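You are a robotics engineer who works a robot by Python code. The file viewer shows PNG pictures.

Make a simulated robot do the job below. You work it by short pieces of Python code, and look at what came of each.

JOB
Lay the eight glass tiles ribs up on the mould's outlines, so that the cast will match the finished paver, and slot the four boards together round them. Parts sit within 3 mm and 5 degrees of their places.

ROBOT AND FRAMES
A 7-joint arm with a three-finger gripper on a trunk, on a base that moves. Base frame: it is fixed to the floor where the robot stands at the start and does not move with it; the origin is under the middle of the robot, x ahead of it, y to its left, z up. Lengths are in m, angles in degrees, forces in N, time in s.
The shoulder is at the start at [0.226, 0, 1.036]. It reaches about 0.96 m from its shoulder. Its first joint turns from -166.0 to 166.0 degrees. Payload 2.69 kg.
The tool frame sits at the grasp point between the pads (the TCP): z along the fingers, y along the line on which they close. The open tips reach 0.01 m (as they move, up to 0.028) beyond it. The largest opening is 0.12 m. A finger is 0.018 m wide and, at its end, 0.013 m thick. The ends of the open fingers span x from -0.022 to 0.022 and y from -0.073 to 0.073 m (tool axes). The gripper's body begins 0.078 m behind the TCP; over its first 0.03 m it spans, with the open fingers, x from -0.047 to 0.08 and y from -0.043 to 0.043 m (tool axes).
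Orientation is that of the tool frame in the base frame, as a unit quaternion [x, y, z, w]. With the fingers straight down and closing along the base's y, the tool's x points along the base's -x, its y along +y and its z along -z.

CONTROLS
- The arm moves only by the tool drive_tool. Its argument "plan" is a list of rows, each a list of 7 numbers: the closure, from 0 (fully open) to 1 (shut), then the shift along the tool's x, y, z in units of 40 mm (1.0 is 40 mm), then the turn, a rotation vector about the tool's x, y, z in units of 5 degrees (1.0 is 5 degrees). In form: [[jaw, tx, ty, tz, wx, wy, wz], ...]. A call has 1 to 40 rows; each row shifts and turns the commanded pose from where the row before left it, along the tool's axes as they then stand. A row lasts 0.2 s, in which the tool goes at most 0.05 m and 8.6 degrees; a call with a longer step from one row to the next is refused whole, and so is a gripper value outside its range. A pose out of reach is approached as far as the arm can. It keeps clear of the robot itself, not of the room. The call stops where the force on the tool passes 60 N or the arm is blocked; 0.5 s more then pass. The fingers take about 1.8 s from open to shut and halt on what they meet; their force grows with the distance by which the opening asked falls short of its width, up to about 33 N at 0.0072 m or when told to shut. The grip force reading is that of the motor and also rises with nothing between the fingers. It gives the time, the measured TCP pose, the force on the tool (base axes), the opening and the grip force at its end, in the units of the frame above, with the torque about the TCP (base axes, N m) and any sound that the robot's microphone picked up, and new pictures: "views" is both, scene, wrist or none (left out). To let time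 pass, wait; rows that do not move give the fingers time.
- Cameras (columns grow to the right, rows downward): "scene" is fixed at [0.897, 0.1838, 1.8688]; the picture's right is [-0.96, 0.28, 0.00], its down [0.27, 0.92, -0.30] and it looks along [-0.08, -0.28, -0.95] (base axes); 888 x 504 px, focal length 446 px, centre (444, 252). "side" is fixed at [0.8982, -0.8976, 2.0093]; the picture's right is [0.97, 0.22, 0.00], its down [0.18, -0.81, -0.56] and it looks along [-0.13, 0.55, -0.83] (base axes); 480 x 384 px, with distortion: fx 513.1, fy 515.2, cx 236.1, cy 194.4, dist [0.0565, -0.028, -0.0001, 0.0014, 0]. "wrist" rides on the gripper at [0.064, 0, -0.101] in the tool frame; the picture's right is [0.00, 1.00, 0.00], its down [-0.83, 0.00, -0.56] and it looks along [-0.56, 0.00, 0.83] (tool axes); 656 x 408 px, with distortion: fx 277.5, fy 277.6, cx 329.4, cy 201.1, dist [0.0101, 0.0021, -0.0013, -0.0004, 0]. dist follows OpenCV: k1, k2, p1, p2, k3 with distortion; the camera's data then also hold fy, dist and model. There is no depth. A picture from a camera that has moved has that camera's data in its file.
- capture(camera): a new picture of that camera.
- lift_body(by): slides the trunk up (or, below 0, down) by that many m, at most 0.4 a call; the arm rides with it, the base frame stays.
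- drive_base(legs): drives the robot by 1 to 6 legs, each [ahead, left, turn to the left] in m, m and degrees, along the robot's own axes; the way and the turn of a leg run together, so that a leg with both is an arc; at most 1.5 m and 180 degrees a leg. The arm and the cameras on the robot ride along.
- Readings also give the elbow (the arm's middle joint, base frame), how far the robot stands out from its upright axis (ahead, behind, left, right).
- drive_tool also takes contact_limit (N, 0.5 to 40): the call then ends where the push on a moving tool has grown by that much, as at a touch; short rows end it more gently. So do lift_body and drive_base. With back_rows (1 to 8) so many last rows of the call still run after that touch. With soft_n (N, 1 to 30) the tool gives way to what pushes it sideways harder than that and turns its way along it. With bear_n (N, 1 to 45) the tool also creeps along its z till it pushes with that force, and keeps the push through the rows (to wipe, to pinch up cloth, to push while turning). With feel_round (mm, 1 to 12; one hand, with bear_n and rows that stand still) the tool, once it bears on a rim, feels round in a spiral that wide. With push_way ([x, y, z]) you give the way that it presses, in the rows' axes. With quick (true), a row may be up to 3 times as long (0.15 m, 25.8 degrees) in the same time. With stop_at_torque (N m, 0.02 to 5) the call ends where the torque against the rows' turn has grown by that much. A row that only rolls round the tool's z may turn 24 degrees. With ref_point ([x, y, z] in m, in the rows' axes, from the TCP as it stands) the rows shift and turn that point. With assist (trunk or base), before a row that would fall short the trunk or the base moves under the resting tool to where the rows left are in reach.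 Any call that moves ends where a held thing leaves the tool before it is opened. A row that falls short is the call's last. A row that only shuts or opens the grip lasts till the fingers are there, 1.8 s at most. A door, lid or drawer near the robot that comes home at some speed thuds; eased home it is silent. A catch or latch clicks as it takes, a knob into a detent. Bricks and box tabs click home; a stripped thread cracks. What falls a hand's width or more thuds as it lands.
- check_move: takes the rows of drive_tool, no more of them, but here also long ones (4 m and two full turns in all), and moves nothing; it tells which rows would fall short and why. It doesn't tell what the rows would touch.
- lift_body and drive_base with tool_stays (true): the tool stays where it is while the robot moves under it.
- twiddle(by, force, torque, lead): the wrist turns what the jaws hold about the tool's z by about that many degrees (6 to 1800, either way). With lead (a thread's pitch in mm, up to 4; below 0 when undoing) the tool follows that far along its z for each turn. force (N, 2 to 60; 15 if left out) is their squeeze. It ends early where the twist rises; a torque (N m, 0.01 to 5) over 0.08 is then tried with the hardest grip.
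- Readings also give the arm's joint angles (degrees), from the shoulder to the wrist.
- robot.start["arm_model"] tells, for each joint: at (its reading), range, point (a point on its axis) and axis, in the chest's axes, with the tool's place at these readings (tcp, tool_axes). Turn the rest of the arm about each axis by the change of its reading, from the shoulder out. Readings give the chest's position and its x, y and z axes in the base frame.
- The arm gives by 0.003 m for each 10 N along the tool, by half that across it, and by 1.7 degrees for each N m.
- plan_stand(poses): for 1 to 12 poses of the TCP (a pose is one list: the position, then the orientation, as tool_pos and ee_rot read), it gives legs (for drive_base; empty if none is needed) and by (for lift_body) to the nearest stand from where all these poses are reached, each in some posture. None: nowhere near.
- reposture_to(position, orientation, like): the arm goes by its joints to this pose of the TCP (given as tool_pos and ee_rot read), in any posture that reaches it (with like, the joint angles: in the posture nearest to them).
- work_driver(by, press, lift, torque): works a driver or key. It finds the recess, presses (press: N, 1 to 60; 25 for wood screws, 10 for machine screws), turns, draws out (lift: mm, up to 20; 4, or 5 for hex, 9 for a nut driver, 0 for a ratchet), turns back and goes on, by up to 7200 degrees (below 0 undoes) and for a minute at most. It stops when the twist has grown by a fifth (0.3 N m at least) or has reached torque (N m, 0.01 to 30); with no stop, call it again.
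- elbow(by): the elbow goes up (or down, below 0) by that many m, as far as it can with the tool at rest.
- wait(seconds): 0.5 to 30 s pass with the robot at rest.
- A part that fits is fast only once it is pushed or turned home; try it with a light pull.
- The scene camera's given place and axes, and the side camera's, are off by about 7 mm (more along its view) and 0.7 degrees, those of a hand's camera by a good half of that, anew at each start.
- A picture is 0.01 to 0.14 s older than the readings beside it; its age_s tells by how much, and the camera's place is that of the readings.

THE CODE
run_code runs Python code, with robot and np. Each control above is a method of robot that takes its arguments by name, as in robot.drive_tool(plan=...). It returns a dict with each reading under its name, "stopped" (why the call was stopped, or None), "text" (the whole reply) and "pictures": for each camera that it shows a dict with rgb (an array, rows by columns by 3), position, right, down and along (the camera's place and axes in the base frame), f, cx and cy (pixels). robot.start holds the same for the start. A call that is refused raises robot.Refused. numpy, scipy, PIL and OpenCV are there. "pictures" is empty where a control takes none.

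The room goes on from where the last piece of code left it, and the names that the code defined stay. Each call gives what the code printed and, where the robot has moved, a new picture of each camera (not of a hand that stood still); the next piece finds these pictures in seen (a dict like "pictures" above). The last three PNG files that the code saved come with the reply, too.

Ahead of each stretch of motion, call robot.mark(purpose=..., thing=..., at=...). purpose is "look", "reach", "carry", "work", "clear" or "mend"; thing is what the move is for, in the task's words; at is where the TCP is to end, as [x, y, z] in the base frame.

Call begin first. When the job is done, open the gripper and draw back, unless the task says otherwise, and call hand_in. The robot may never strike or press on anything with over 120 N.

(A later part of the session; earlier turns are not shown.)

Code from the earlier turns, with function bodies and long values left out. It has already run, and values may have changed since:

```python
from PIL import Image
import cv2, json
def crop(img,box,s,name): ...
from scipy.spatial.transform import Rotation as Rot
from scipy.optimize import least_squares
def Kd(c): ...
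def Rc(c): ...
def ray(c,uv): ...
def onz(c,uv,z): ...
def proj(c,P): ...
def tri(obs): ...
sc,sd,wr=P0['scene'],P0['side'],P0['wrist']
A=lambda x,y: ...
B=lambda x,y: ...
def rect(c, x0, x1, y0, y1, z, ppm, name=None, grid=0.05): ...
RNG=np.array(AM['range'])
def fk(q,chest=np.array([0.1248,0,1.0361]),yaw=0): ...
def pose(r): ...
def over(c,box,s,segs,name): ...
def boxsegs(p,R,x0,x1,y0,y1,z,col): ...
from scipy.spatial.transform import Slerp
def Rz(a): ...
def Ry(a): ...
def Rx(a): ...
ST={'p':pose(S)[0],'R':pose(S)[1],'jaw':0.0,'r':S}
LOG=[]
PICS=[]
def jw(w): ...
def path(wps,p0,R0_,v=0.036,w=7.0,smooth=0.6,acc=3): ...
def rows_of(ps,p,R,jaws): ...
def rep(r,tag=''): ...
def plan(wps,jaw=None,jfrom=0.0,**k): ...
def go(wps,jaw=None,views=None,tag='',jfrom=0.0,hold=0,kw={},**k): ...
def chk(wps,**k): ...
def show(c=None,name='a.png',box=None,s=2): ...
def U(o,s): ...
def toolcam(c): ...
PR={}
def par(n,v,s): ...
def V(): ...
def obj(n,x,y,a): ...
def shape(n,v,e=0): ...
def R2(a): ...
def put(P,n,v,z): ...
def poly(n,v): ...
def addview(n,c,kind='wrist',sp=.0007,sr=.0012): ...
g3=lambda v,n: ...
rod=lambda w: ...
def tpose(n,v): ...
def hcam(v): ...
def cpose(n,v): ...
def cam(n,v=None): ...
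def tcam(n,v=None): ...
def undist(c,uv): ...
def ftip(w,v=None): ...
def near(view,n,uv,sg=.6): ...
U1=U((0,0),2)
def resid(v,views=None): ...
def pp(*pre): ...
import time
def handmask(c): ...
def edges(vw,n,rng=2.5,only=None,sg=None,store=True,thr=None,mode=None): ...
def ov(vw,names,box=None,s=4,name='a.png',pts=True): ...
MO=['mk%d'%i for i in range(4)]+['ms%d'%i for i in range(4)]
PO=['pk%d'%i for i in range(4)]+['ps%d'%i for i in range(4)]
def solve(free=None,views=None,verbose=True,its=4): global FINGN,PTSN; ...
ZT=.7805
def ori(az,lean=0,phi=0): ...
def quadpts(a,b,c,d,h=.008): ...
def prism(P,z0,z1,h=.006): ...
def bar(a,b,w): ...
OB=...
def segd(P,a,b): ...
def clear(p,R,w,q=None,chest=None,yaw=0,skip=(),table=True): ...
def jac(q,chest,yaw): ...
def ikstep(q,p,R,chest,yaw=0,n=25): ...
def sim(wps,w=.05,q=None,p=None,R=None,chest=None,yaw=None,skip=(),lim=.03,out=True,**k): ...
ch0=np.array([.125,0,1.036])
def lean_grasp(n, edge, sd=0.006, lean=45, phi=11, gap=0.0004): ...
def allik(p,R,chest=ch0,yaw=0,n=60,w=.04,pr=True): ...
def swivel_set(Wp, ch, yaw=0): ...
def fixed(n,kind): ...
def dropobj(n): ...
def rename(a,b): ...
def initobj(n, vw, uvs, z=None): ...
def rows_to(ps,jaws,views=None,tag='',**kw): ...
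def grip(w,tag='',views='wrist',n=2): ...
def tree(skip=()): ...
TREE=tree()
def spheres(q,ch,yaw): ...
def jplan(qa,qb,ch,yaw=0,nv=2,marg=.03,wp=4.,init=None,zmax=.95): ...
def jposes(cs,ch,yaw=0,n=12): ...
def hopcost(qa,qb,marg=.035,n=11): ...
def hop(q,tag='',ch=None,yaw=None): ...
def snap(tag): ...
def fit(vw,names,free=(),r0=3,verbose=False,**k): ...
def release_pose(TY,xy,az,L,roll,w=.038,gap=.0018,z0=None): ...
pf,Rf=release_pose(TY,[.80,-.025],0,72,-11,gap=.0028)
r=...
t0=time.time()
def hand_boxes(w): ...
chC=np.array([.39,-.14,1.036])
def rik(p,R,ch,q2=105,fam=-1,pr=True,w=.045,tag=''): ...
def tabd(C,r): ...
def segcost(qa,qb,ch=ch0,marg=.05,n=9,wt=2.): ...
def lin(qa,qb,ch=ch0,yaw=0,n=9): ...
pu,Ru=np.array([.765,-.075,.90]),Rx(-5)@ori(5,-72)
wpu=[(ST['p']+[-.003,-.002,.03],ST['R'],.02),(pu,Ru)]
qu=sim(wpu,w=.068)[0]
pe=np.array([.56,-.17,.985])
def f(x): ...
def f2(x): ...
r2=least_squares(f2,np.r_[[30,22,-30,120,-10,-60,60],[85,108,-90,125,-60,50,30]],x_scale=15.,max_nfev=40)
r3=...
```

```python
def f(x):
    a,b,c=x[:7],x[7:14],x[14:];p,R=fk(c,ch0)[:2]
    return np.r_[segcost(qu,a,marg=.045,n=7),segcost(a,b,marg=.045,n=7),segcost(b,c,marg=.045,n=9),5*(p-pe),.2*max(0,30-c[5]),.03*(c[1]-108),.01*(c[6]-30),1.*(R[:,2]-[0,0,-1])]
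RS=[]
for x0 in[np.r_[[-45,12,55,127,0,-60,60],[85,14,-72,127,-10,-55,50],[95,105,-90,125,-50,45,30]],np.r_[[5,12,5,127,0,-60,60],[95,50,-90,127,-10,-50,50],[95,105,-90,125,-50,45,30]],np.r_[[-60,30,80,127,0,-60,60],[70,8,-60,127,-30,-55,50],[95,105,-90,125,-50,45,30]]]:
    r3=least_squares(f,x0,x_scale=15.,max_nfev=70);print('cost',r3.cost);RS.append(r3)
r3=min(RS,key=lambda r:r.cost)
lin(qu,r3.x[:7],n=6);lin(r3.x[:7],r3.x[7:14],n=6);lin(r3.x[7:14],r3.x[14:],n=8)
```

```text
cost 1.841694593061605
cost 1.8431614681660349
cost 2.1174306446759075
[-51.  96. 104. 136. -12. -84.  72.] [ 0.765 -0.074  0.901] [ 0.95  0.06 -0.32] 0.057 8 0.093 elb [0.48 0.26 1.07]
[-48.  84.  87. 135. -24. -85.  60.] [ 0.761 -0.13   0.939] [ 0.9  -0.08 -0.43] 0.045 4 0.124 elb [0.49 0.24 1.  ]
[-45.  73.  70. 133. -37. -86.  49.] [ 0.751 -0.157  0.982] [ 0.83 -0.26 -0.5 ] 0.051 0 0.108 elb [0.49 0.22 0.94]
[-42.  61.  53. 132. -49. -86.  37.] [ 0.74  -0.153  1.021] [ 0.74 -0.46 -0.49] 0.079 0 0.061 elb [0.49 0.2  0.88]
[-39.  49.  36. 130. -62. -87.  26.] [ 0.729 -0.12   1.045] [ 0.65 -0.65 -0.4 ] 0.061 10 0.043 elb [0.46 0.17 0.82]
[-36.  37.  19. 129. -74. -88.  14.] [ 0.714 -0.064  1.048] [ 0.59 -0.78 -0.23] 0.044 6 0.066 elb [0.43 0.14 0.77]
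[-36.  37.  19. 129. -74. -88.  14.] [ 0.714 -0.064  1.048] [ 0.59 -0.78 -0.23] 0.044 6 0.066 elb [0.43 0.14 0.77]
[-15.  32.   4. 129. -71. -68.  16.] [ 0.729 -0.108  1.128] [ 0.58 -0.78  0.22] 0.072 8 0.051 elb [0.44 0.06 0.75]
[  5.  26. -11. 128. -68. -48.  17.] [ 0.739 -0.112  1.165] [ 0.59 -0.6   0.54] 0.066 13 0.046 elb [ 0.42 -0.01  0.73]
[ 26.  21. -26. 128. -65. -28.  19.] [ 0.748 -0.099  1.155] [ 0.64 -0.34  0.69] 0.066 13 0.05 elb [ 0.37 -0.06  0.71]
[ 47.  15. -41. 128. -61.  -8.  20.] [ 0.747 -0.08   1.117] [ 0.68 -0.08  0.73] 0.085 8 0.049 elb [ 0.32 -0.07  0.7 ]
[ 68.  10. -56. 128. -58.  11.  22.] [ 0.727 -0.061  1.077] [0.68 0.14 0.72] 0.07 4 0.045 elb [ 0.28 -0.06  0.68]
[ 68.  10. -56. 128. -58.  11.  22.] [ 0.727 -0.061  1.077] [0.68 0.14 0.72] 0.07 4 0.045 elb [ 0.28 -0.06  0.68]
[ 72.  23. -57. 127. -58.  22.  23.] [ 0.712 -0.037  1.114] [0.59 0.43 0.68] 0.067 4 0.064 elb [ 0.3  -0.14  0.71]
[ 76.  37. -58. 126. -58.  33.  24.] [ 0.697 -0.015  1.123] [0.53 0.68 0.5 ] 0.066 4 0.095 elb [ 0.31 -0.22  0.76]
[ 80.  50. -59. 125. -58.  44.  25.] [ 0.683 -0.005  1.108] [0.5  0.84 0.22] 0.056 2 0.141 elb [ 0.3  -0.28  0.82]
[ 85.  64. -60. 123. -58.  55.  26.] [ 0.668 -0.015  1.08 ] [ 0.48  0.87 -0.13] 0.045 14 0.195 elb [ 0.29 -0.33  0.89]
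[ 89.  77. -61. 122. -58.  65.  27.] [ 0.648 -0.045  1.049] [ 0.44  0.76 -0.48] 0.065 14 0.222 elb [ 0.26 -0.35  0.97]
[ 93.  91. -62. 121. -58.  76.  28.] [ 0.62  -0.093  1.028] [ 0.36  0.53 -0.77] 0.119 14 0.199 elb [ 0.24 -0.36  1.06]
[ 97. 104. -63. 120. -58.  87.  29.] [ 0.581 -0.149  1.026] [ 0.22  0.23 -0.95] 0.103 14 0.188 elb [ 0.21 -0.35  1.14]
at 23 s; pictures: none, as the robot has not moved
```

```python
def hopmin(qb,ch,yaw=0):
    qa=np.array(ST['r']['joint angles']);m=9
    for q in np.linspace(qa,qb,15):
        p,R,C,rr=spheres(q,ch,yaw);m=min(m,(TREE.query(C)[0]-rr).min(),tabd(C,rr).min())
    return m
robot.mark(purpose='clear',thing='yellow glass tile',at=pu.tolist())
r=go(wpu,tag='s0',jaw=jw(.05),jfrom=.6)
robot.mark(purpose='reach',thing='light blue glass tile',at=[.80,-.15,.82])
for i in range(3):
    qh=r3.x[7*i:7*i+7];m=hopmin(qh,ch0);print('clear',m)
    if m<.033: break
    r=hop(qh,'s%d'%(i+1))
    if r['stopped']: break
```

```text
s0 t 24.3 stop None p [ 0.7657 -0.0735  0.9005] err mm [0.7 1.5 0.5] deg [ 0.   0.3 -0.1] F [-0.8, 0.0, 0.1] w 0.0503 f 0.1 q [-51.0, 96.0, 103.6, 136.3, -12.1, -84.2, 72.2] elb [0.4777, 0.2561, 1.0626] {}
clear 0.03954982823412845
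s1 t 27.8 stop None p [ 0.7147 -0.0645  1.0478] err mm [ 1.1 -0.4 -0.3] deg [ 0.   0.1 -0. ] F [-0.5, 0.2, -0.4] w 0.0503 f 0.0 q [-85.0, 114.0, 90.3, 128.6, -26.2, 11.9, -77.7] elb [0.2903, 0.3223, 1.1851] {}

clear -0.011682312535603076
at 28 s; pictures: scene, wrist, side
```

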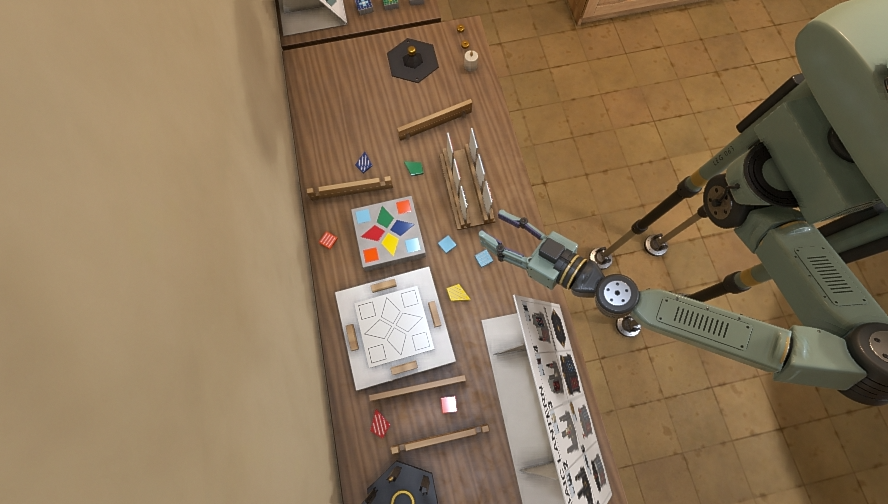

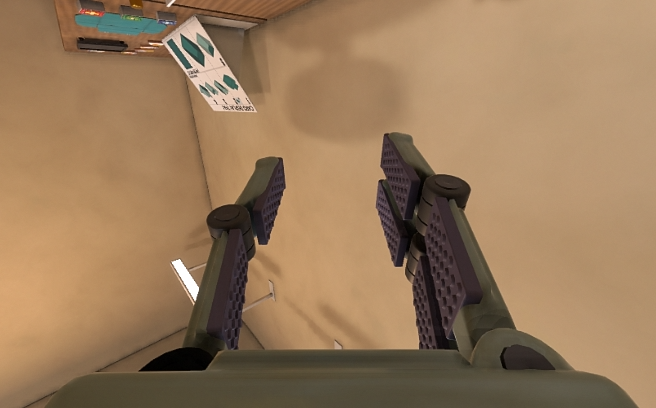

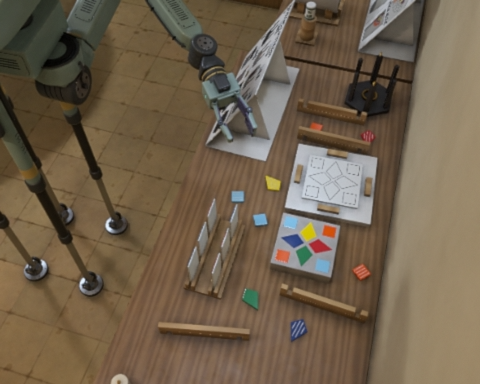

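```python
addview('sc2',seen['scene'],'scene');addview('sd2',seen['side'],'side')
a=np.hstack([sc['rgb'][280:504,465:625],seen['scene']['rgb'][280:504,465:625]]);Image.fromarray(a).resize((320*4,224*4),Image.BICUBIC).save('a.png')
a=np.hstack([sd['rgb'][0:170,195:315],seen['side']['rgb'][0:170,195:315]]);Image.fromarray(a).resize((240*5,170*5),Image.BICUBIC).save('b.png')
d=np.abs(seen['scene']['rgb'].astype(int)-sc['rgb']).max(2);Image.fromarray(np.clip(d*3,0,255).astype(np.uint8)).save('c.png')
lin(LOG[-2][4],LOG[-1][4],n=11)
```

```text
[-51.  96. 104. 136. -12. -84.  72.] [ 0.764 -0.075  0.901] [ 0.95  0.05 -0.32] 0.057 8 0.093 elb [0.48 0.26 1.07]
[-54.  98. 102. 136. -14. -75.  57.] [ 0.774 -0.076  0.909] [ 0.94 -0.04 -0.33] 0.067 4 0.1 elb [0.46 0.27 1.08]
[-58. 100. 101. 135. -15. -65.  42.] [ 0.781 -0.077  0.918] [ 0.93 -0.13 -0.34] 0.052 10 0.103 elb [0.44 0.28 1.09]
[-61. 101. 100. 134. -16. -55.  27.] [ 0.784 -0.078  0.929] [ 0.91 -0.22 -0.35] 0.031 10 0.109 elb [0.43 0.29 1.1 ]
[-65. 103.  98. 133. -18. -46.  12.] [ 0.784 -0.078  0.942] [ 0.89 -0.31 -0.34] 0.015 10 0.119 elb [0.41 0.3  1.11]
[-68. 105.  97. 132. -19. -36.  -3.] [ 0.781 -0.077  0.957] [ 0.85 -0.4  -0.33] 0.004 10 0.133 elb [0.39 0.31 1.13]
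[-71. 107.  96. 132. -21. -27. -18.] [ 0.774 -0.076  0.972] [ 0.81 -0.48 -0.32] -0.003 10 0.151 elb [0.37 0.32 1.14]
[-75. 109.  94. 131. -22. -17. -33.] [ 0.763 -0.074  0.99 ] [ 0.77 -0.57 -0.3 ] -0.005 10 0.169 elb [0.35 0.32 1.15]
[-78. 110.  93. 130. -23.  -7. -48.] [ 0.75  -0.071  1.008] [ 0.71 -0.64 -0.28] 0.001 10 0.181 elb [0.33 0.32 1.16]
[-82. 112.  92. 129. -25.   2. -63.] [ 0.733 -0.068  1.027] [ 0.65 -0.71 -0.25] 0.019 10 0.189 elb [0.31 0.32 1.17]
[-85. 114.  90. 129. -26.  12. -78.] [ 0.713 -0.064  1.047] [ 0.58 -0.78 -0.23] 0.044 6 0.202 elb [0.29 0.32 1.18]
at 28 s; pictures: a.png, b.png, c.png
```

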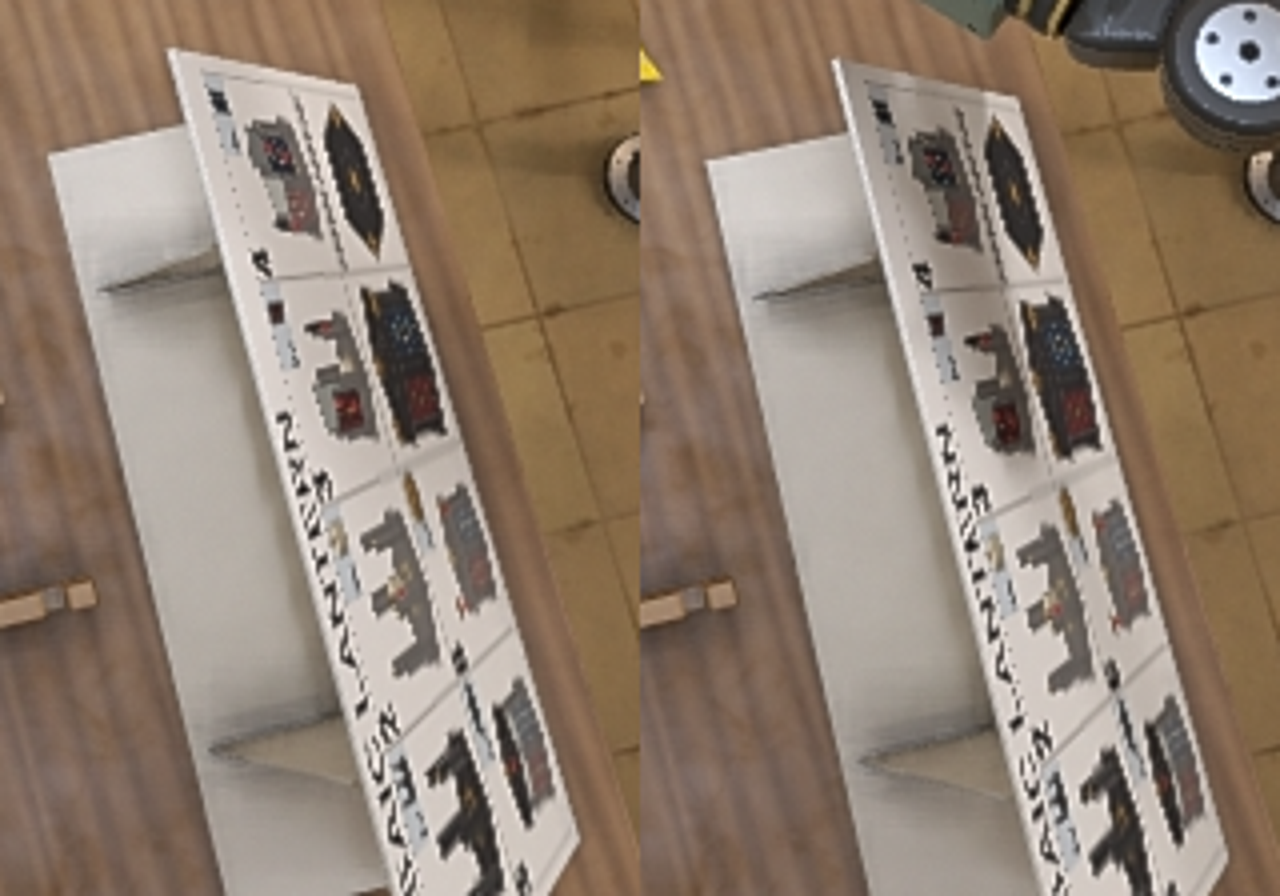

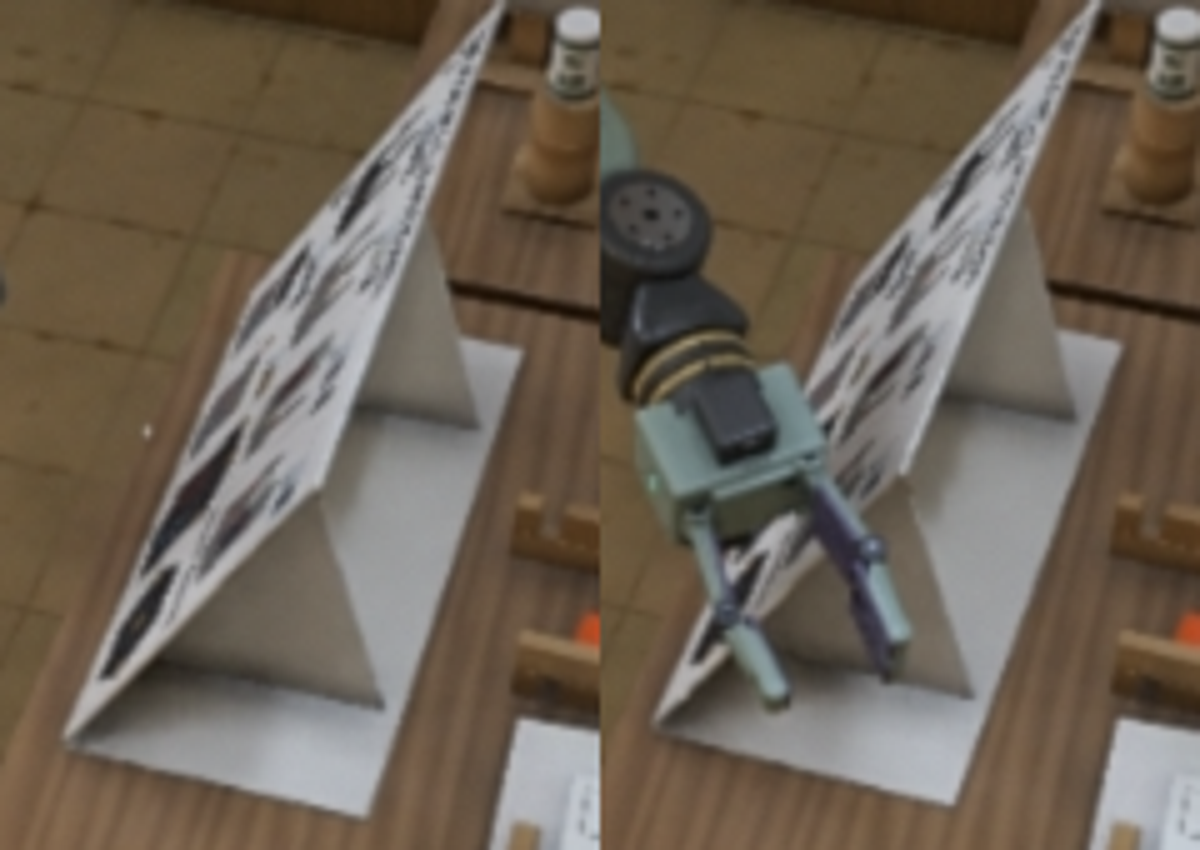

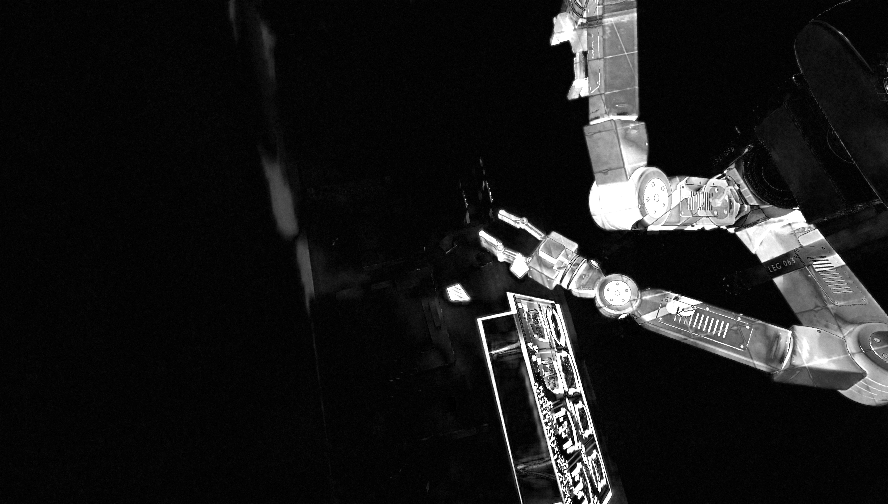

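```python
SC=cam('sc')
a0=onz(SC,[(465+50/4,280+156/4),(465+210/4,280+750/4),(465+357/4,280+86/4)],.783);a1=onz(SC,[(465+(706-640)/4,280+161/4),(465+(859-640)/4,280+762/4),(465+(1018-640)/4,280+97/4)],.783);print(a1-a0)
M_,_=cv2.estimateAffinePartial2D(a0[:,:2].astype('f'),a1[:,:2].astype('f'),method=cv2.LMEDS);print(M_)
OB['sign'][:,:2]=OB['sign'][:,:2]@M_[:,:2].T+M_[:,2];TREE=tree()
def swivel(q,p,R,dz,ch=ch0,step=3.,pr=8,sgn=None):
    z0=fk(q,ch)[2][3][2];m=9;mt=9;prev=None
    for i in range(200):
        n=np.linalg.svd(jac(q,ch,0)[2])[2][-1];g=fk(q+n*.5,ch)[2][3][2]-fk(q,ch)[2][3][2]
        if abs(fk(q,ch)[2][3][2]-z0)>=abs(dz): break
        n=n*np.sign(g*dz)
        if prev is not None and n@prev<0: break
        prev=n;q1,e=ikstep(q+n*step,p,R,ch)
        if e>1e-3 or np.minimum(q1-RNG[:,0],RNG[:,1]-q1).min()<1: print('limit');break
        q=q1;_,_,C,rr=spheres(q,ch,0);m=min(m,(TREE.query(C)[0]-rr).min());mt=min(mt,tabd(C,rr).min())
        if pr and i%pr==0: print('   ',q.round(0),C[19].round(2))
    print('end',q.round(0),fk(q,ch)[2][3].round(3),'clear %.3f table %.3f'%(m,mt));return q
qn=np.array(ST['r']['joint angles'])
qs=np.array([-55,100,100,138,-5,-55,-85.]);ps_,Rs_=fk(qs,ch0)[:2];print(ps_,Rs_[:,2],fk(qs,ch0)[2][5])
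lin(qn,qs,n=6)
wps1=[fk(q,ch0)[:2] for q in np.linspace(qn,qs,7)[1:]]
q,p,R=sim(wps1,lim=.06);chk(wps1)
q=swivel(q,p,R,-.6)
```

```text
[[-0.0083  0.0056  0.    ]
 [-0.0028  0.007   0.    ]
 [-0.0099  0.0099  0.    ]]
[[ 1.0036  0.0196 -0.0132]
 [-0.0196  1.0036  0.0212]]
[ 0.747  -0.1688  0.9532] [ 0.8805 -0.4211 -0.2176] [ 0.5397 -0.0697  1.0044]
[-85. 114.  90. 129. -26.  12. -78.] [ 0.713 -0.064  1.047] [ 0.58 -0.78 -0.23] 0.04 8 0.202 elb [0.29 0.32 1.18]
[-79. 111.  92. 130. -22.  -1. -79.] [ 0.732 -0.086  1.017] [ 0.65 -0.71 -0.27] 0.04 8 0.177 elb [0.32 0.32 1.16]
[-73. 108.  94. 132. -18. -15. -81.] [ 0.745 -0.108  0.992] [ 0.72 -0.64 -0.28] 0.059 8 0.154 elb [0.36 0.32 1.15]
[-67. 106.  96. 134. -13. -28. -82.] [ 0.752 -0.129  0.974] [ 0.78 -0.57 -0.28] 0.054 14 0.136 elb [0.39 0.31 1.13]
[-61. 103.  98. 136.  -9. -42. -84.] [ 0.753 -0.15   0.961] [ 0.83 -0.49 -0.26] 0.038 0 0.121 elb [0.43 0.29 1.11]
[-55. 100. 100. 138.  -5. -55. -85.] [ 0.747 -0.169  0.953] [ 0.88 -0.42 -0.22] 0.028 14 0.109 elb [0.46 0.27 1.09]
n 7 err 0.0000 q [-56.  92.  97. 138.  -7. -56. -75.] elb [0.456 0.28  1.044] {'sign': (0.04, 0), 'rack': (0.028, 6)}
7 every row is in reach
    [-56.  90.  96. 138.  -8. -56. -73.] [0.45 0.28 1.03]
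    [-57.  75.  90. 138. -12. -59. -56.] [0.44 0.27 0.94]
    [-56.  60.  84. 138. -14. -62. -39.] [0.43 0.24 0.86]
    [-53.  45.  77. 138. -16. -66. -22.] [0.41 0.19 0.79]
    [-46.  32.  65. 138. -16. -70.  -8.] [0.39 0.12 0.74]
    [-34.  23.  51. 138. -15. -73.   3.] [0.37 0.07 0.71]
    [-19.  18.  34. 138. -14. -74.  10.] [0.36 0.03 0.7 ]
    [ -3.  16.  17. 138. -14. -76.  15.] [ 0.36 -0.    0.7 ]
    [ 13.  15.  -0. 138. -13. -77.  20.] [ 0.35 -0.03  0.7 ]
end [ 13.  15.  -0. 138. -13. -77.  20.] [ 0.351 -0.028  0.698] clear 0.028 table 0.078
at 28 s; pictures: scene, wrist, side
```

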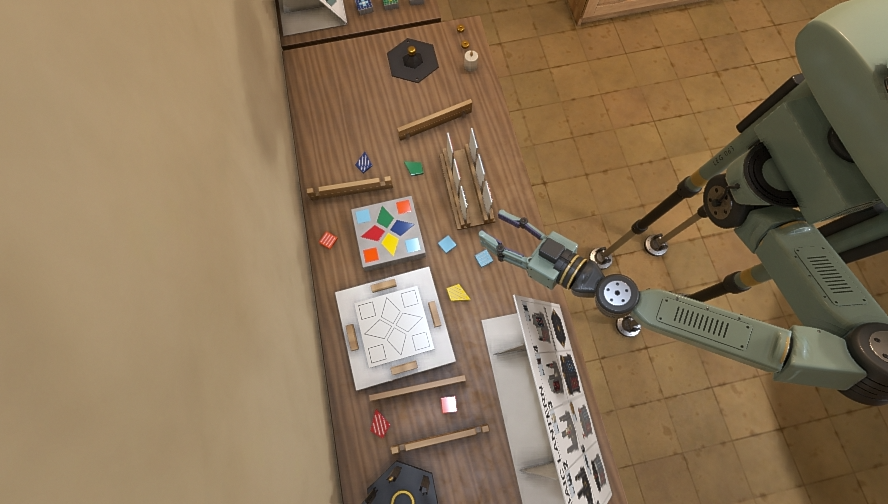

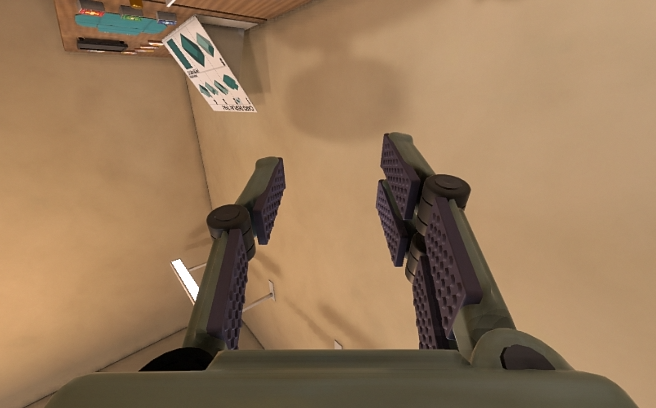

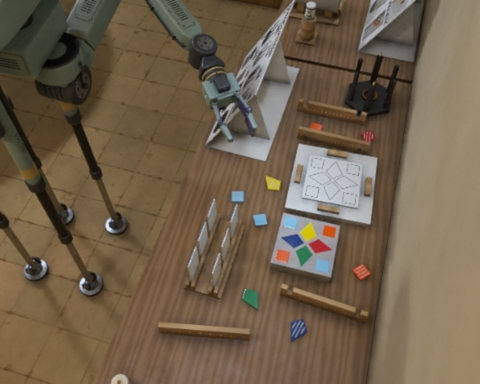

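```python
qs=np.array([-54,104,92,138,-8,-58,-85.]);lin(qn,qs,n=6)
wps1=[fk(q,ch0)[:2] for q in np.linspace(qn,qs,7)[1:]]
q,p,R=sim(wps1,lim=.06);q=swivel(q,p,R,-.6,pr=0)
robot.mark(purpose='mend',thing='light blue glass tile',at=p.tolist())
r=go(wps1,tag='s2')
q=np.array(r['joint angles']);qq=swivel(q,ST['p'],ST['R'],-.6,pr=0)
if q[5]<-30 and abs(q[4])<40:
    r=robot.elbow(by=-.4);rep(r,'s3');print(r['text'])
```

```text
[-85. 114.  90. 129. -26.  12. -78.] [ 0.713 -0.064  1.047] [ 0.58 -0.78 -0.23] 0.04 8 0.202 elb [0.29 0.32 1.18]
[-79. 112.  91. 130. -23.  -2. -79.] [ 0.733 -0.091  1.03 ] [ 0.66 -0.71 -0.25] 0.048 8 0.189 elb [0.32 0.32 1.17]
[-73. 110.  91. 132. -19. -16. -81.] [ 0.747 -0.117  1.02 ] [ 0.73 -0.64 -0.25] 0.071 8 0.179 elb [0.36 0.31 1.16]
[-66. 108.  91. 134. -15. -30. -82.] [ 0.755 -0.141  1.017] [ 0.79 -0.56 -0.23] 0.087 14 0.174 elb [0.39 0.3  1.15]
[-60. 106.  92. 136. -12. -44. -84.] [ 0.756 -0.163  1.021] [ 0.86 -0.49 -0.17] 0.09 14 0.171 elb [0.43 0.28 1.13]
[-54. 104.  92. 138.  -8. -58. -85.] [ 0.75  -0.181  1.029] [ 0.91 -0.41 -0.11] 0.076 10 0.172 elb [0.46 0.26 1.12]
n 7 err 0.0000 q [-54.  98.  90. 138.  -9. -59. -78.] elb [0.464 0.268 1.085] {'sign': (0.042, 0)}
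end [ 15.  24.  -0. 138.  -9. -79.  18.] [ 0.398 -0.047  0.722] clear 0.072 table 0.050
s2 t 29.7 stop None p [ 0.751  -0.1809  1.0278] err mm [ 0.7  0.2 -0.9] deg [ 0.1 -0.2 -0.2] F [-0.2, 0.3, 0.1] w 0.0503 f 0.1 q [-54.2, 99.5, 90.1, 138.1, -8.9, -58.7, -79.7] elb [0.4626, 0.2697, 1.0952] {}
end [ 15.  24.  -0. 138.  -9. -79.  18.] [ 0.398 -0.048  0.722] clear 0.072 table 0.050
s3 t 32.5 stop None p [ 0.7512 -0.1807  1.0274] err mm [ 0.9  0.4 -1.3] deg [ 0.2 -0.1 -0.4] F [-0.5, -0.1, -0.4] w 0.0503 f 0.1 q [-12.2, 27.4, 29.2, 138.1, -11.8, -76.4, 5.9] elb [0.4171, 0.0244, 0.7295] {}
clock: 32.5
tool_pos: [0.7512, -0.1807, 1.0274]
ee_rot: [0.254, 0.699, -0.056, 0.666]
contact_force: [-0.5, -0.1, -0.4]
ft_torque: [0.01, -0.02, 0.02]
gripper_width: 0.0503
finger_force: 0.1
joint angles: [-12.2, 27.4, 29.2, 138.1, -11.8, -76.4, 5.9]
elbow: [0.4171, 0.0244, 0.7295]
out of reach, approached as far as the arm can: row 1
trunk travel left (down, up): [-0.613, 0.0]
robot x, y, heading: [-0.0006, -0.0023, -0.1]
stands out: [0.792, 0.306, 0.306, 0.306]
chest position: [0.1269, -0.0002, 1.0353]
chest axes: [[1.0, 0.0, 0.0], [0.0, 1.0, 0.0001], [0.0, -0.0001, 1.0]]
at 32 s; pictures: scene, wrist, side
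```

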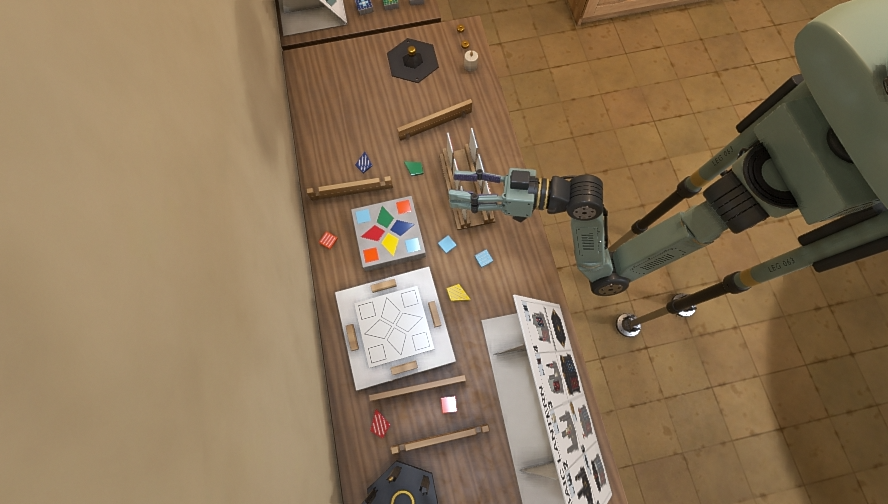

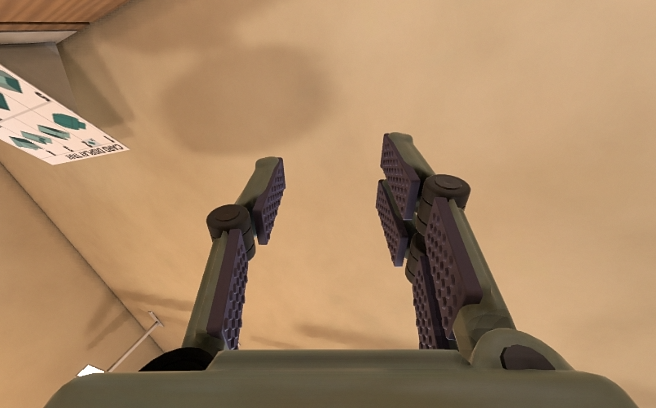

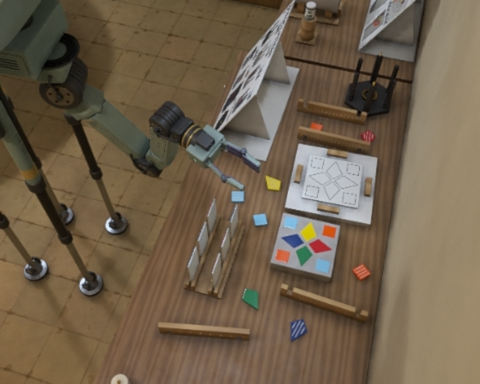

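```python
ST['p']=pose(ST['r'])[0]
for roll,dy in[(-70,0),(-100,0),(-130,0),(-90,.03)]:
    wp=[(ST['p']+[0,dy*s,0],ST['R']@Rz(roll*s)) for s in(.5,1)]
    q,p,R=sim(wp,lim=.06);swivel(q,p,R,.4,pr=0)
```

```text
n 12 err 0.0000 q [  1.  25.  14. 138. -10. -78. -58.] elb [ 0.408 -0.014  0.722] {}
end [ -54.  105.   93.  138.   -7.  -58. -156.] [0.458 0.261 1.127] clear 0.073 table 0.051
n 17 err 0.0000 q [  7.  24.   9. 138. -10. -78. -85.] elb [ 0.404 -0.027  0.721] {}
limit
end [ -54.   90.   87.  138.  -11.  -60. -169.] [0.466 0.27  1.039] clear 0.073 table 0.051
n 21 err 0.0000 q [  12.   24.    3.  138.  -10.  -78. -113.] elb [ 0.401 -0.04   0.721] {}
limit
end [ -50.   64.   76.  138.  -14.  -66. -170.] [0.463 0.229 0.888] clear 0.073 table 0.051
n 15 err 0.0000 q [  1.  24.   9. 139. -15. -79. -74.] elb [ 0.403 -0.01   0.72 ] {}
limit
end [ -60.  100.   90.  139.   -8.  -54. -170.] [0.433 0.289 1.097] clear 0.086 table 0.070
at 32 s; pictures: none, as the robot has not moved
```

```python
qn=np.array(ST['r']['joint angles']);Wn=ST['p']-.2354*ST['R'][:,2]
def quick(wps,q,p,R,ch=ch0):
    m=9;mt=9
    for p,R in path(wps,p,R):
        q,e=ikstep(q,p,R,ch);_,_,C,rr=spheres(q,ch,0);m=min(m,(TREE.query(C)[0]-rr).min());mt=min(mt,tabd(C,rr).min())
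    return q,p,R,m,mt
def mv(dW,yaw,pitch,roll):
    o=[]
    for s in(.5,1):
        R=Rz(yaw*s)@Ry(pitch*s)@ST['R']@Rz(roll*s);o.append((Wn+np.array(dW)*s+.2354*R[:,2],R))
    return o
for a in[((0,.05,0),0,0,0),((0,-.05,0),0,0,0),((0,0,.05),0,0,0),((.05,0,0),0,0,0),((0,0,0),20,0,0),((0,0,0),-20,0,0),((0,0,0),0,-20,0),((0,0,0),0,20,0)]:
    q,p,R,m,mt=quick(mv(*a),qn,ST['p'],ST['R']);print(a,q.round(0),p.round(2),round(m,3),round(mt,3))
```

```text
((0, 0.05, 0), 0, 0, 0) [-18.  26.  26. 140. -20. -76.  11.] [ 0.75 -0.13  1.03] 0.084 0.067
((0, -0.05, 0), 0, 0, 0) [ -6.  29.  32. 135.  -4. -76.   1.] [ 0.75 -0.23  1.03] 0.052 0.058
((0, 0, 0.05), 0, 0, 0) [-10.  37.  27. 137. -14. -83.   2.] [ 0.75 -0.18  1.08] 0.056 0.023
((0.05, 0, 0), 0, 0, 0) [-12.  31.  28. 129. -14. -71.   7.] [ 0.8  -0.18  1.03] 0.073 0.047
((0, 0, 0), 20, 0, 0) [-12.  27.  29. 138.   8. -80.  -0.] [ 0.77 -0.1   1.03] 0.078 0.066
((0, 0, 0), -20, 0, 0) [-13.  27.  30. 138. -32. -74.  13.] [ 0.71 -0.25  1.03] 0.062 0.066
((0, 0, 0), 0, -20, 0) [-13.  27.  30. 138.  -8. -58.  12.] [ 0.75 -0.18  1.1 ] 0.078 0.066
((0, 0, 0), 0, 20, 0) [-11.  27.  28. 138. -16. -94.  -1.] [ 0.73 -0.18  0.96] 0.01 0.066
at 32 s; pictures: none, as the robot has not moved
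```

```python
r=robot.elbow(by=-.02);rep(r,'s4')
for roll in[-60,-90,-120,-160,-200]:
    wp=[(ST['p'],ST['R']@Rz(roll*s)) for s in(.33,.66,1)]
    q,p,R,m,mt=quick(wp,np.array(r['joint angles']),ST['p'],ST['R']);print(roll,q.round(0),m,mt)
```

```text
s4 t 33.3 stop None p [ 0.751  -0.1807  1.0278] err mm [-0.2  0.   0.4] deg [ 0.1 -0.2 -0.3] F [0.0, -0.3, -0.1] w 0.0503 f 0.0 q [-3.0, 25.5, 19.3, 138.1, -11.0, -77.2, 10.3] elb [0.4113, -0.0019, 0.7233] {}
-60 [  8.  24.   7. 138. -10. -78. -45.] 0.06291929449530562 0.06695720603875782
-90 [ 13.  24.   2. 138. -10. -78. -73.] 0.06284125772632793 0.06695998078174724
-120 [  19.   24.   -4.  138.   -9.  -78. -101.] 0.06281288615689554 0.06696145058714692
-160 [  26.   24.  -12.  138.   -9.  -79. -138.] 0.06283343492178281 0.06696034283717335
-200 [  38.   26.  -25.  138.   -8.  -80. -172.] 0.06284784895600251 0.06695969363607136
at 33 s; pictures: scene, wrist, side
```

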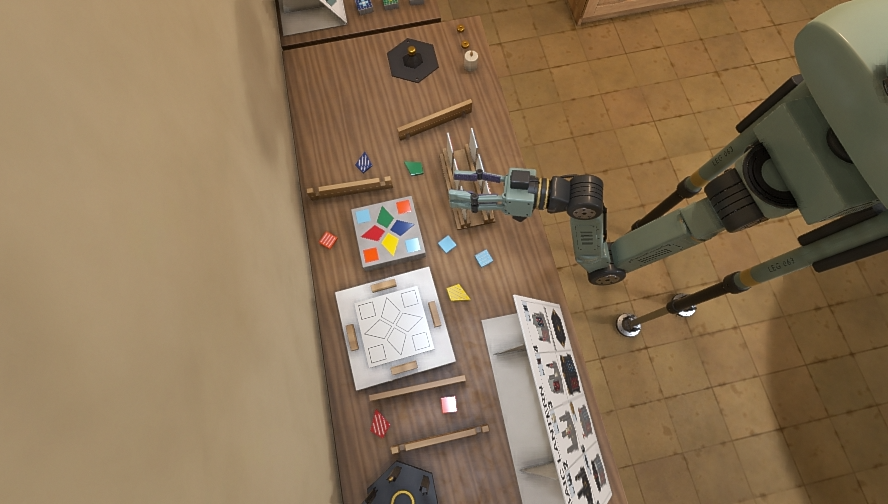

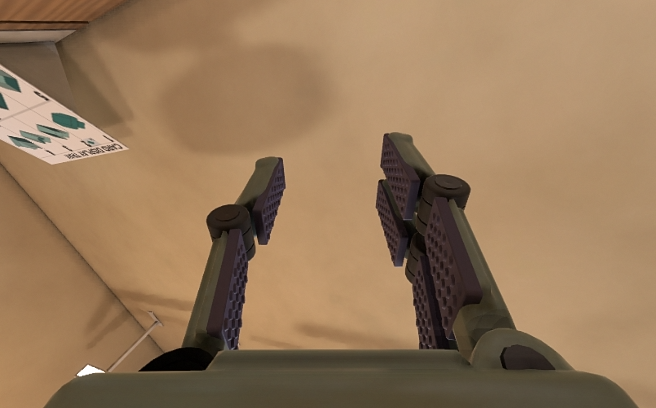

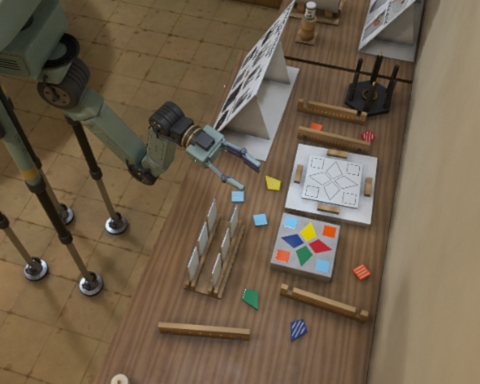

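```python
wp=[(ST['p'],ST['R']@Rz(-155*s)) for s in(.33,.66,1)]
r=go(wp,tag='s5',w=14,smooth=0)
q=np.array(r['joint angles']);qq=swivel(q,ST['p'],ST['R'],.4,pr=0)
if q[2]<-6:
    r=robot.elbow(by=.4);rep(r,'s6');print(r['text'][-420:])
```

```text
s5 t 36.3 stop None p [ 0.7507 -0.181   1.0278] err mm [-0.5 -0.3  0.4] deg [-0.1  0.1 -0.1] F [-0.1, -0.7, 0.3] w 0.0503 f 0.1 q [25.9, 24.8, -11.5, 138.1, -8.6, -79.6, -132.8] elb [0.3892, -0.0725, 0.7207] {}
end [ 84. 105. -93. 138.  11. -76. -39.] [ 0.296 -0.343  1.125] clear 0.082 table 0.075
s6 t 39.7 stop None p [ 0.7513 -0.1808  1.0276] err mm [ 0.1 -0.1  0.2] deg [ 0.  -0.  -0.1] F [0.5, 0.1, -0.4] w 0.0503 f 0.1 q [84.4, 102.6, -90.7, 138.1, 12.0, -76.6, -41.2] elb [0.2924, -0.3465, 1.1114] {}
1, -0.4]
ft_torque: [0.0, 0.04, 0.0]
gripper_width: 0.0503
finger_force: 0.1
joint angles: [84.4, 102.6, -90.7, 138.1, 12.0, -76.6, -41.2]
elbow: [0.2924, -0.3465, 1.1114]
trunk travel left (down, up): [-0.613, 0.0]
robot x, y, heading: [-0.0006, -0.0023, -0.1]
stands out: [0.792, 0.306, 0.306, 0.42]
chest position: [0.1253, 0.0011, 1.0322]
chest axes: [[1.0, 0.0, -0.0002], [0.0, 1.0, 0.0001], [0.0002, -0.0001, 1.0]]
at 40 s; pictures: scene, wrist, side
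```

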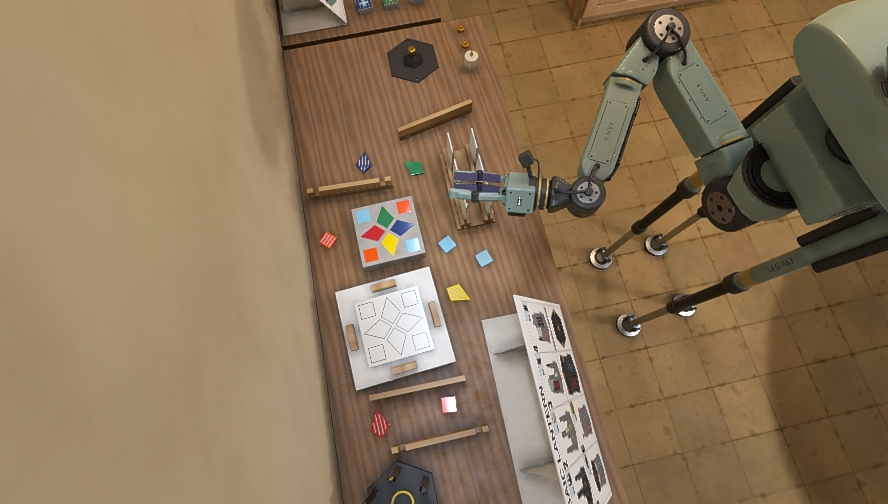

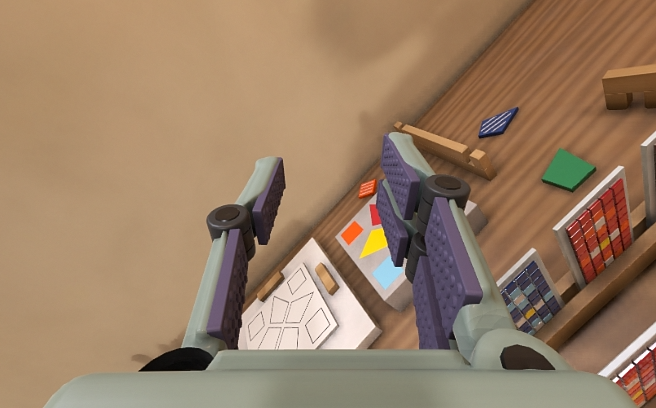

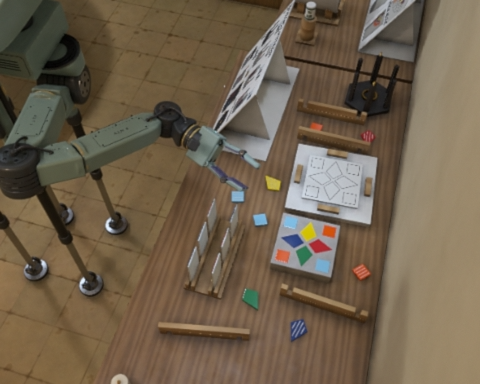

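```python
q=np.array(ST['r']['joint angles']);m=9
for s in np.linspace(0,1,12):
    p,R,C,rr=spheres(q,ch0+s*np.array([.265,-.14,0]),0);m=min(m,(TREE.query(C)[0]-rr).min())
print('clear',m)
robot.mark(purpose='reach',thing='light blue glass tile',at=[1.016,-.32,1.028])
r=robot.drive_base(legs=[[.265,-.14,0]]);rep(r,'d1');print(r['text']);ST['p'],ST['R']=pose(r)
```

```text
clear 0.05854499018475474
d1 t 42.1 stop None p [ 1.0192 -0.3176  1.0291] err mm [ 268.  -136.9    1.7] deg [0.  0.  0.1] F [0.5, -0.7, -0.3] w 0.0503 f 0.0 q [84.4, 102.6, -90.7, 138.1, 12.1, -76.5, -41.4] elb [0.5621, -0.4817, 1.1079] {}
clock: 42.1
tool_pos: [1.0192, -0.3176, 1.0291]
ee_rot: [0.63, -0.396, 0.662, -0.091]
contact_force: [0.5, -0.7, -0.3]
ft_torque: [0.02, 0.0, -0.01]
gripper_width: 0.0503
finger_force: 0.0
joint angles: [84.4, 102.6, -90.7, 138.1, 12.1, -76.5, -41.4]
elbow: [0.5621, -0.4817, 1.1079]
trunk travel left (down, up): [-0.609, 0.004]
robot x, y, heading: [0.2669, -0.135, 0.4]
stands out: [0.792, 0.306, 0.306, 0.42]
chest position: [0.3948, -0.1373, 1.0322]
chest axes: [[1.0, 0.0015, -0.0002], [-0.0015, 1.0, 0.0], [0.0002, 0.0, 1.0]]
at 42 s; pictures: scene, wrist, side
```

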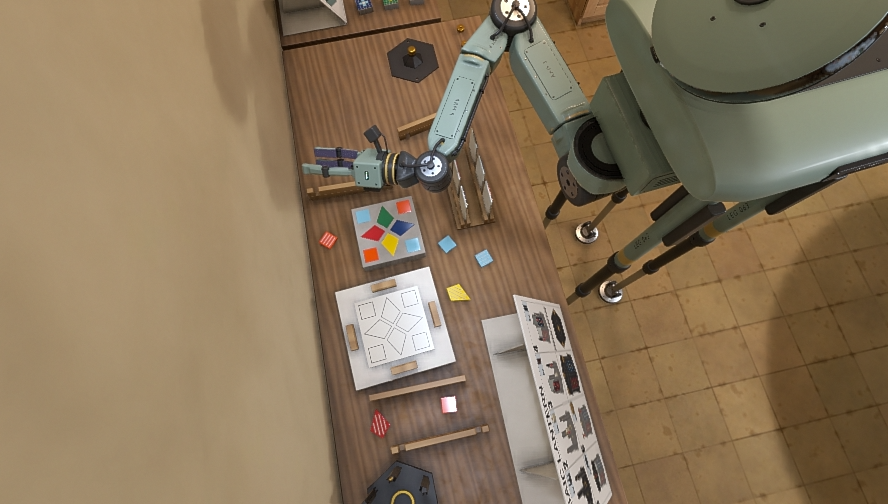

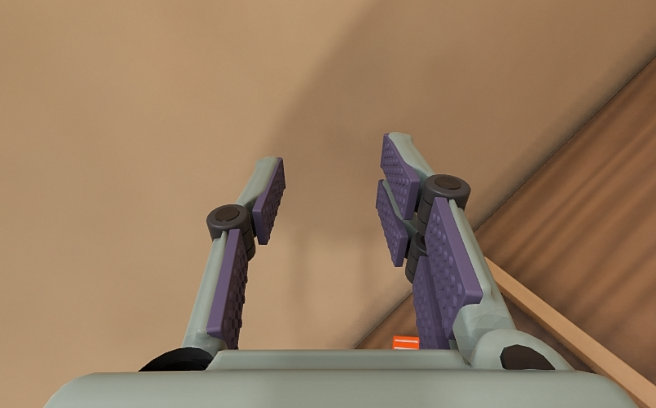

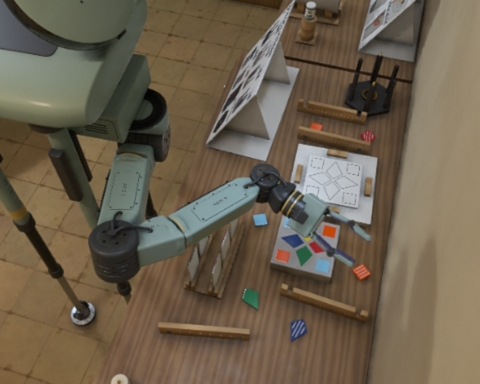

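```python
CH=pose(ST['r'])[0]-fk(np.array(ST['r']['joint angles']),np.zeros(3),-.05)[0];print(CH);YAW=-.05
CH=np.array([.3937,-.1368,1.036])
_sim=sim
def sim(wps,**k):
    k.setdefault('chest',CH);k.setdefault('yaw',YAW);return _sim(wps,**k)
qn=np.array(ST['r']['joint angles'])
qa=np.array([80,104,-93,132,8,-20,-41.]);qb=np.array([76,105,-95,126,0,28,-38.])
wpa=[fk(q,CH,YAW)[:2] for q in list(np.linspace(qn,qa,4)[1:])+list(np.linspace(qa,qb,4)[1:])]
lin(qn,qa,CH,n=4);lin(qa,qb,CH,n=4)
q,p,R=sim(wpa,lim=.06)
for e in[0,3]:
  for sd_ in[.006,.009]:
    pg,Rg,az,wg=lean_grasp('lb2',e,sd=sd_,lean=38,phi=9.5)
    hb=hand_boxes(.041)
    for k in['paver','rack','mould']:
        Qp=(OB[k]-pg)@Rg;print('   ',k,[round(float(np.linalg.norm(np.maximum(0,np.maximum(lo-Qp,Qp-hi)),axis=1).min())*1e3) for lo,hi in hb])
    sim([(pg+[.03,0,.11],ori(az,15,3)),(pg+[0,0,.04],ori(az,33,8)),(pg,Rg)],q=q,p=p,R=R,w=.041)
```

```text
[ 0.3946 -0.1367  1.033 ]
[ 84. 103. -91. 138.  12. -76. -41.] [ 1.018 -0.317  1.032] [ 0.91 -0.41 -0.11] 0.055 14 0.206 elb [ 0.56 -0.48  1.11]
[ 83. 103. -91. 136.  11. -58. -41.] [ 1.049 -0.247  1.025] [ 0.99 -0.11 -0.13] 0.025 14 0.202 elb [ 0.57 -0.48  1.12]
[ 81. 104. -92. 134.   9. -39. -41.] [ 1.056 -0.174  1.018] [ 0.97  0.21 -0.16] 0.023 14 0.195 elb [ 0.58 -0.48  1.12]
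[ 80. 104. -93. 132.   8. -20. -41.] [ 1.04  -0.106  1.011] [ 0.85  0.5  -0.18] 0.048 14 0.188 elb [ 0.59 -0.48  1.12]
[ 80. 104. -93. 132.   8. -20. -41.] [ 1.04  -0.106  1.011] [ 0.85  0.5  -0.18] 0.048 14 0.188 elb [ 0.59 -0.48  1.12]
[ 79. 104. -94. 130.   5.  -4. -40.] [ 1.012 -0.059  1.006] [ 0.68  0.7  -0.2 ] 0.085 14 0.183 elb [ 0.6  -0.47  1.12]
[ 77. 105. -94. 128.   3.  12. -39.] [ 0.972 -0.025  0.999] [ 0.47  0.85 -0.23] 0.131 23 0.175 elb [ 0.6  -0.47  1.12]
[ 76. 105. -95. 126.   0.  28. -38.] [ 0.924 -0.006  0.989] [ 0.22  0.94 -0.27] 0.133 23 0.165 elb [ 0.61 -0.47  1.13]
n 17 err 0.0000 q [ 75. 110. -98. 126.  12.  29. -49.] elb [ 0.613 -0.457  1.155] {'wall': (0.052, 5)}
az 22.4 width 0.0334 single corner h 0.0028 outer 0.0006
    paver [52, 47, 45, 17, 9, 11, 44, 59, 35]
    rack [50, 70, 80, 21, 53, 67, 105, 89, 147]
    mould [53, 49, 50, 55, 51, 50, 55, 76, 28]
n 18 err 0.0000 q [  36.  123. -123.  116.  -50.   86.   36.] elb [ 0.765 -0.294  1.217] {'rack': (0.021, 17), 'paver': (0.009, 17), 'mould': (0.028, 17)}
az 22.4 width 0.0334 single corner h 0.0028 outer 0.0006
    paver [54, 49, 47, 19, 12, 14, 44, 59, 34]
    rack [48, 68, 78, 18, 51, 65, 102, 86, 144]
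    mould [56, 52, 52, 57, 53, 52, 56, 77, 29]
n 18 err 0.0000 q [  36.  123. -122.  116.  -50.   86.   36.] elb [ 0.763 -0.296  1.217] {'rack': (0.018, 17), 'paver': (0.012, 17), 'mould': (0.029, 17)}
az -67.6 width 0.0334 single corner h 0.0028 outer 0.0006
    paver [13, 3, 6, 59, 53, 48, 33, 52, 10]
    rack [69, 73, 75, 12, 19, 32, 49, 68, 90]
    mould [38, 44, 57, 91, 96, 99, 103, 112, 133]
n 23 err 0.0000 q [  70.  121. -118.  119.  -26.   61.   80.] elb [ 0.633 -0.425  1.205] {'rack': (0.012, 21), 'paver': (0.003, 22)}
az -67.6 width 0.0334 single corner h 0.0028 outer 0.0006
    paver [14, 4, 7, 60, 54, 49, 33, 52, 10]
    rack [69, 72, 75, 13, 18, 31, 48, 68, 89]
    mould [37, 42, 55, 91, 95, 98, 102, 111, 131]
n 23 err 0.0000 q [  70.  121. -118.  119.  -26.   61.   81.] elb [ 0.634 -0.424  1.205] {'rack': (0.013, 22), 'paver': (0.004, 22)}
at 42 s; pictures: none, as the robot has not moved
```

```python
robot.mark(purpose='reach',thing='light blue glass tile',at=[.81,-.15,.815])
r=go(wpa,tag='l0')
pg,Rg,az,wg=lean_grasp('lb2',0,sd=.0055,lean=38,phi=9.5)
if r['joint angles'][5]>10 and abs(r['joint angles'][4])<50:
    wp=[(np.array([.875,-.06,.93]),Rz(0)@Slerp([0,1],Rot.from_matrix([ST['R'],ori(az,15,3)]))(.55).as_matrix()),(pg+[.028,.012,.085],ori(az,18,4))]
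    sim(wp,lim=.05);chk(wp)
```

```text
l0 t 45.9 stop None p [ 0.9255 -0.0062  0.9892] err mm [ 1.8 -0.1 -0. ] deg [-0.2 -0.  -0.3] F [0.3, 0.5, -0.5] w 0.0503 f 0.0 q [75.7, 110.2, -97.1, 126.2, 11.3, 28.2, -47.5] elb [0.6108, -0.4582, 1.1533] {}
az 22.4 width 0.0334 single corner h 0.0028 outer 0.0006
n 15 err 0.0000 q [ 56. 124. -95. 121. -55.  86.  35.] elb [ 0.692 -0.365  1.235] {'paver': (0.049, 14)}
15 every row is in reach
at 46 s; pictures: scene, wrist, side
```

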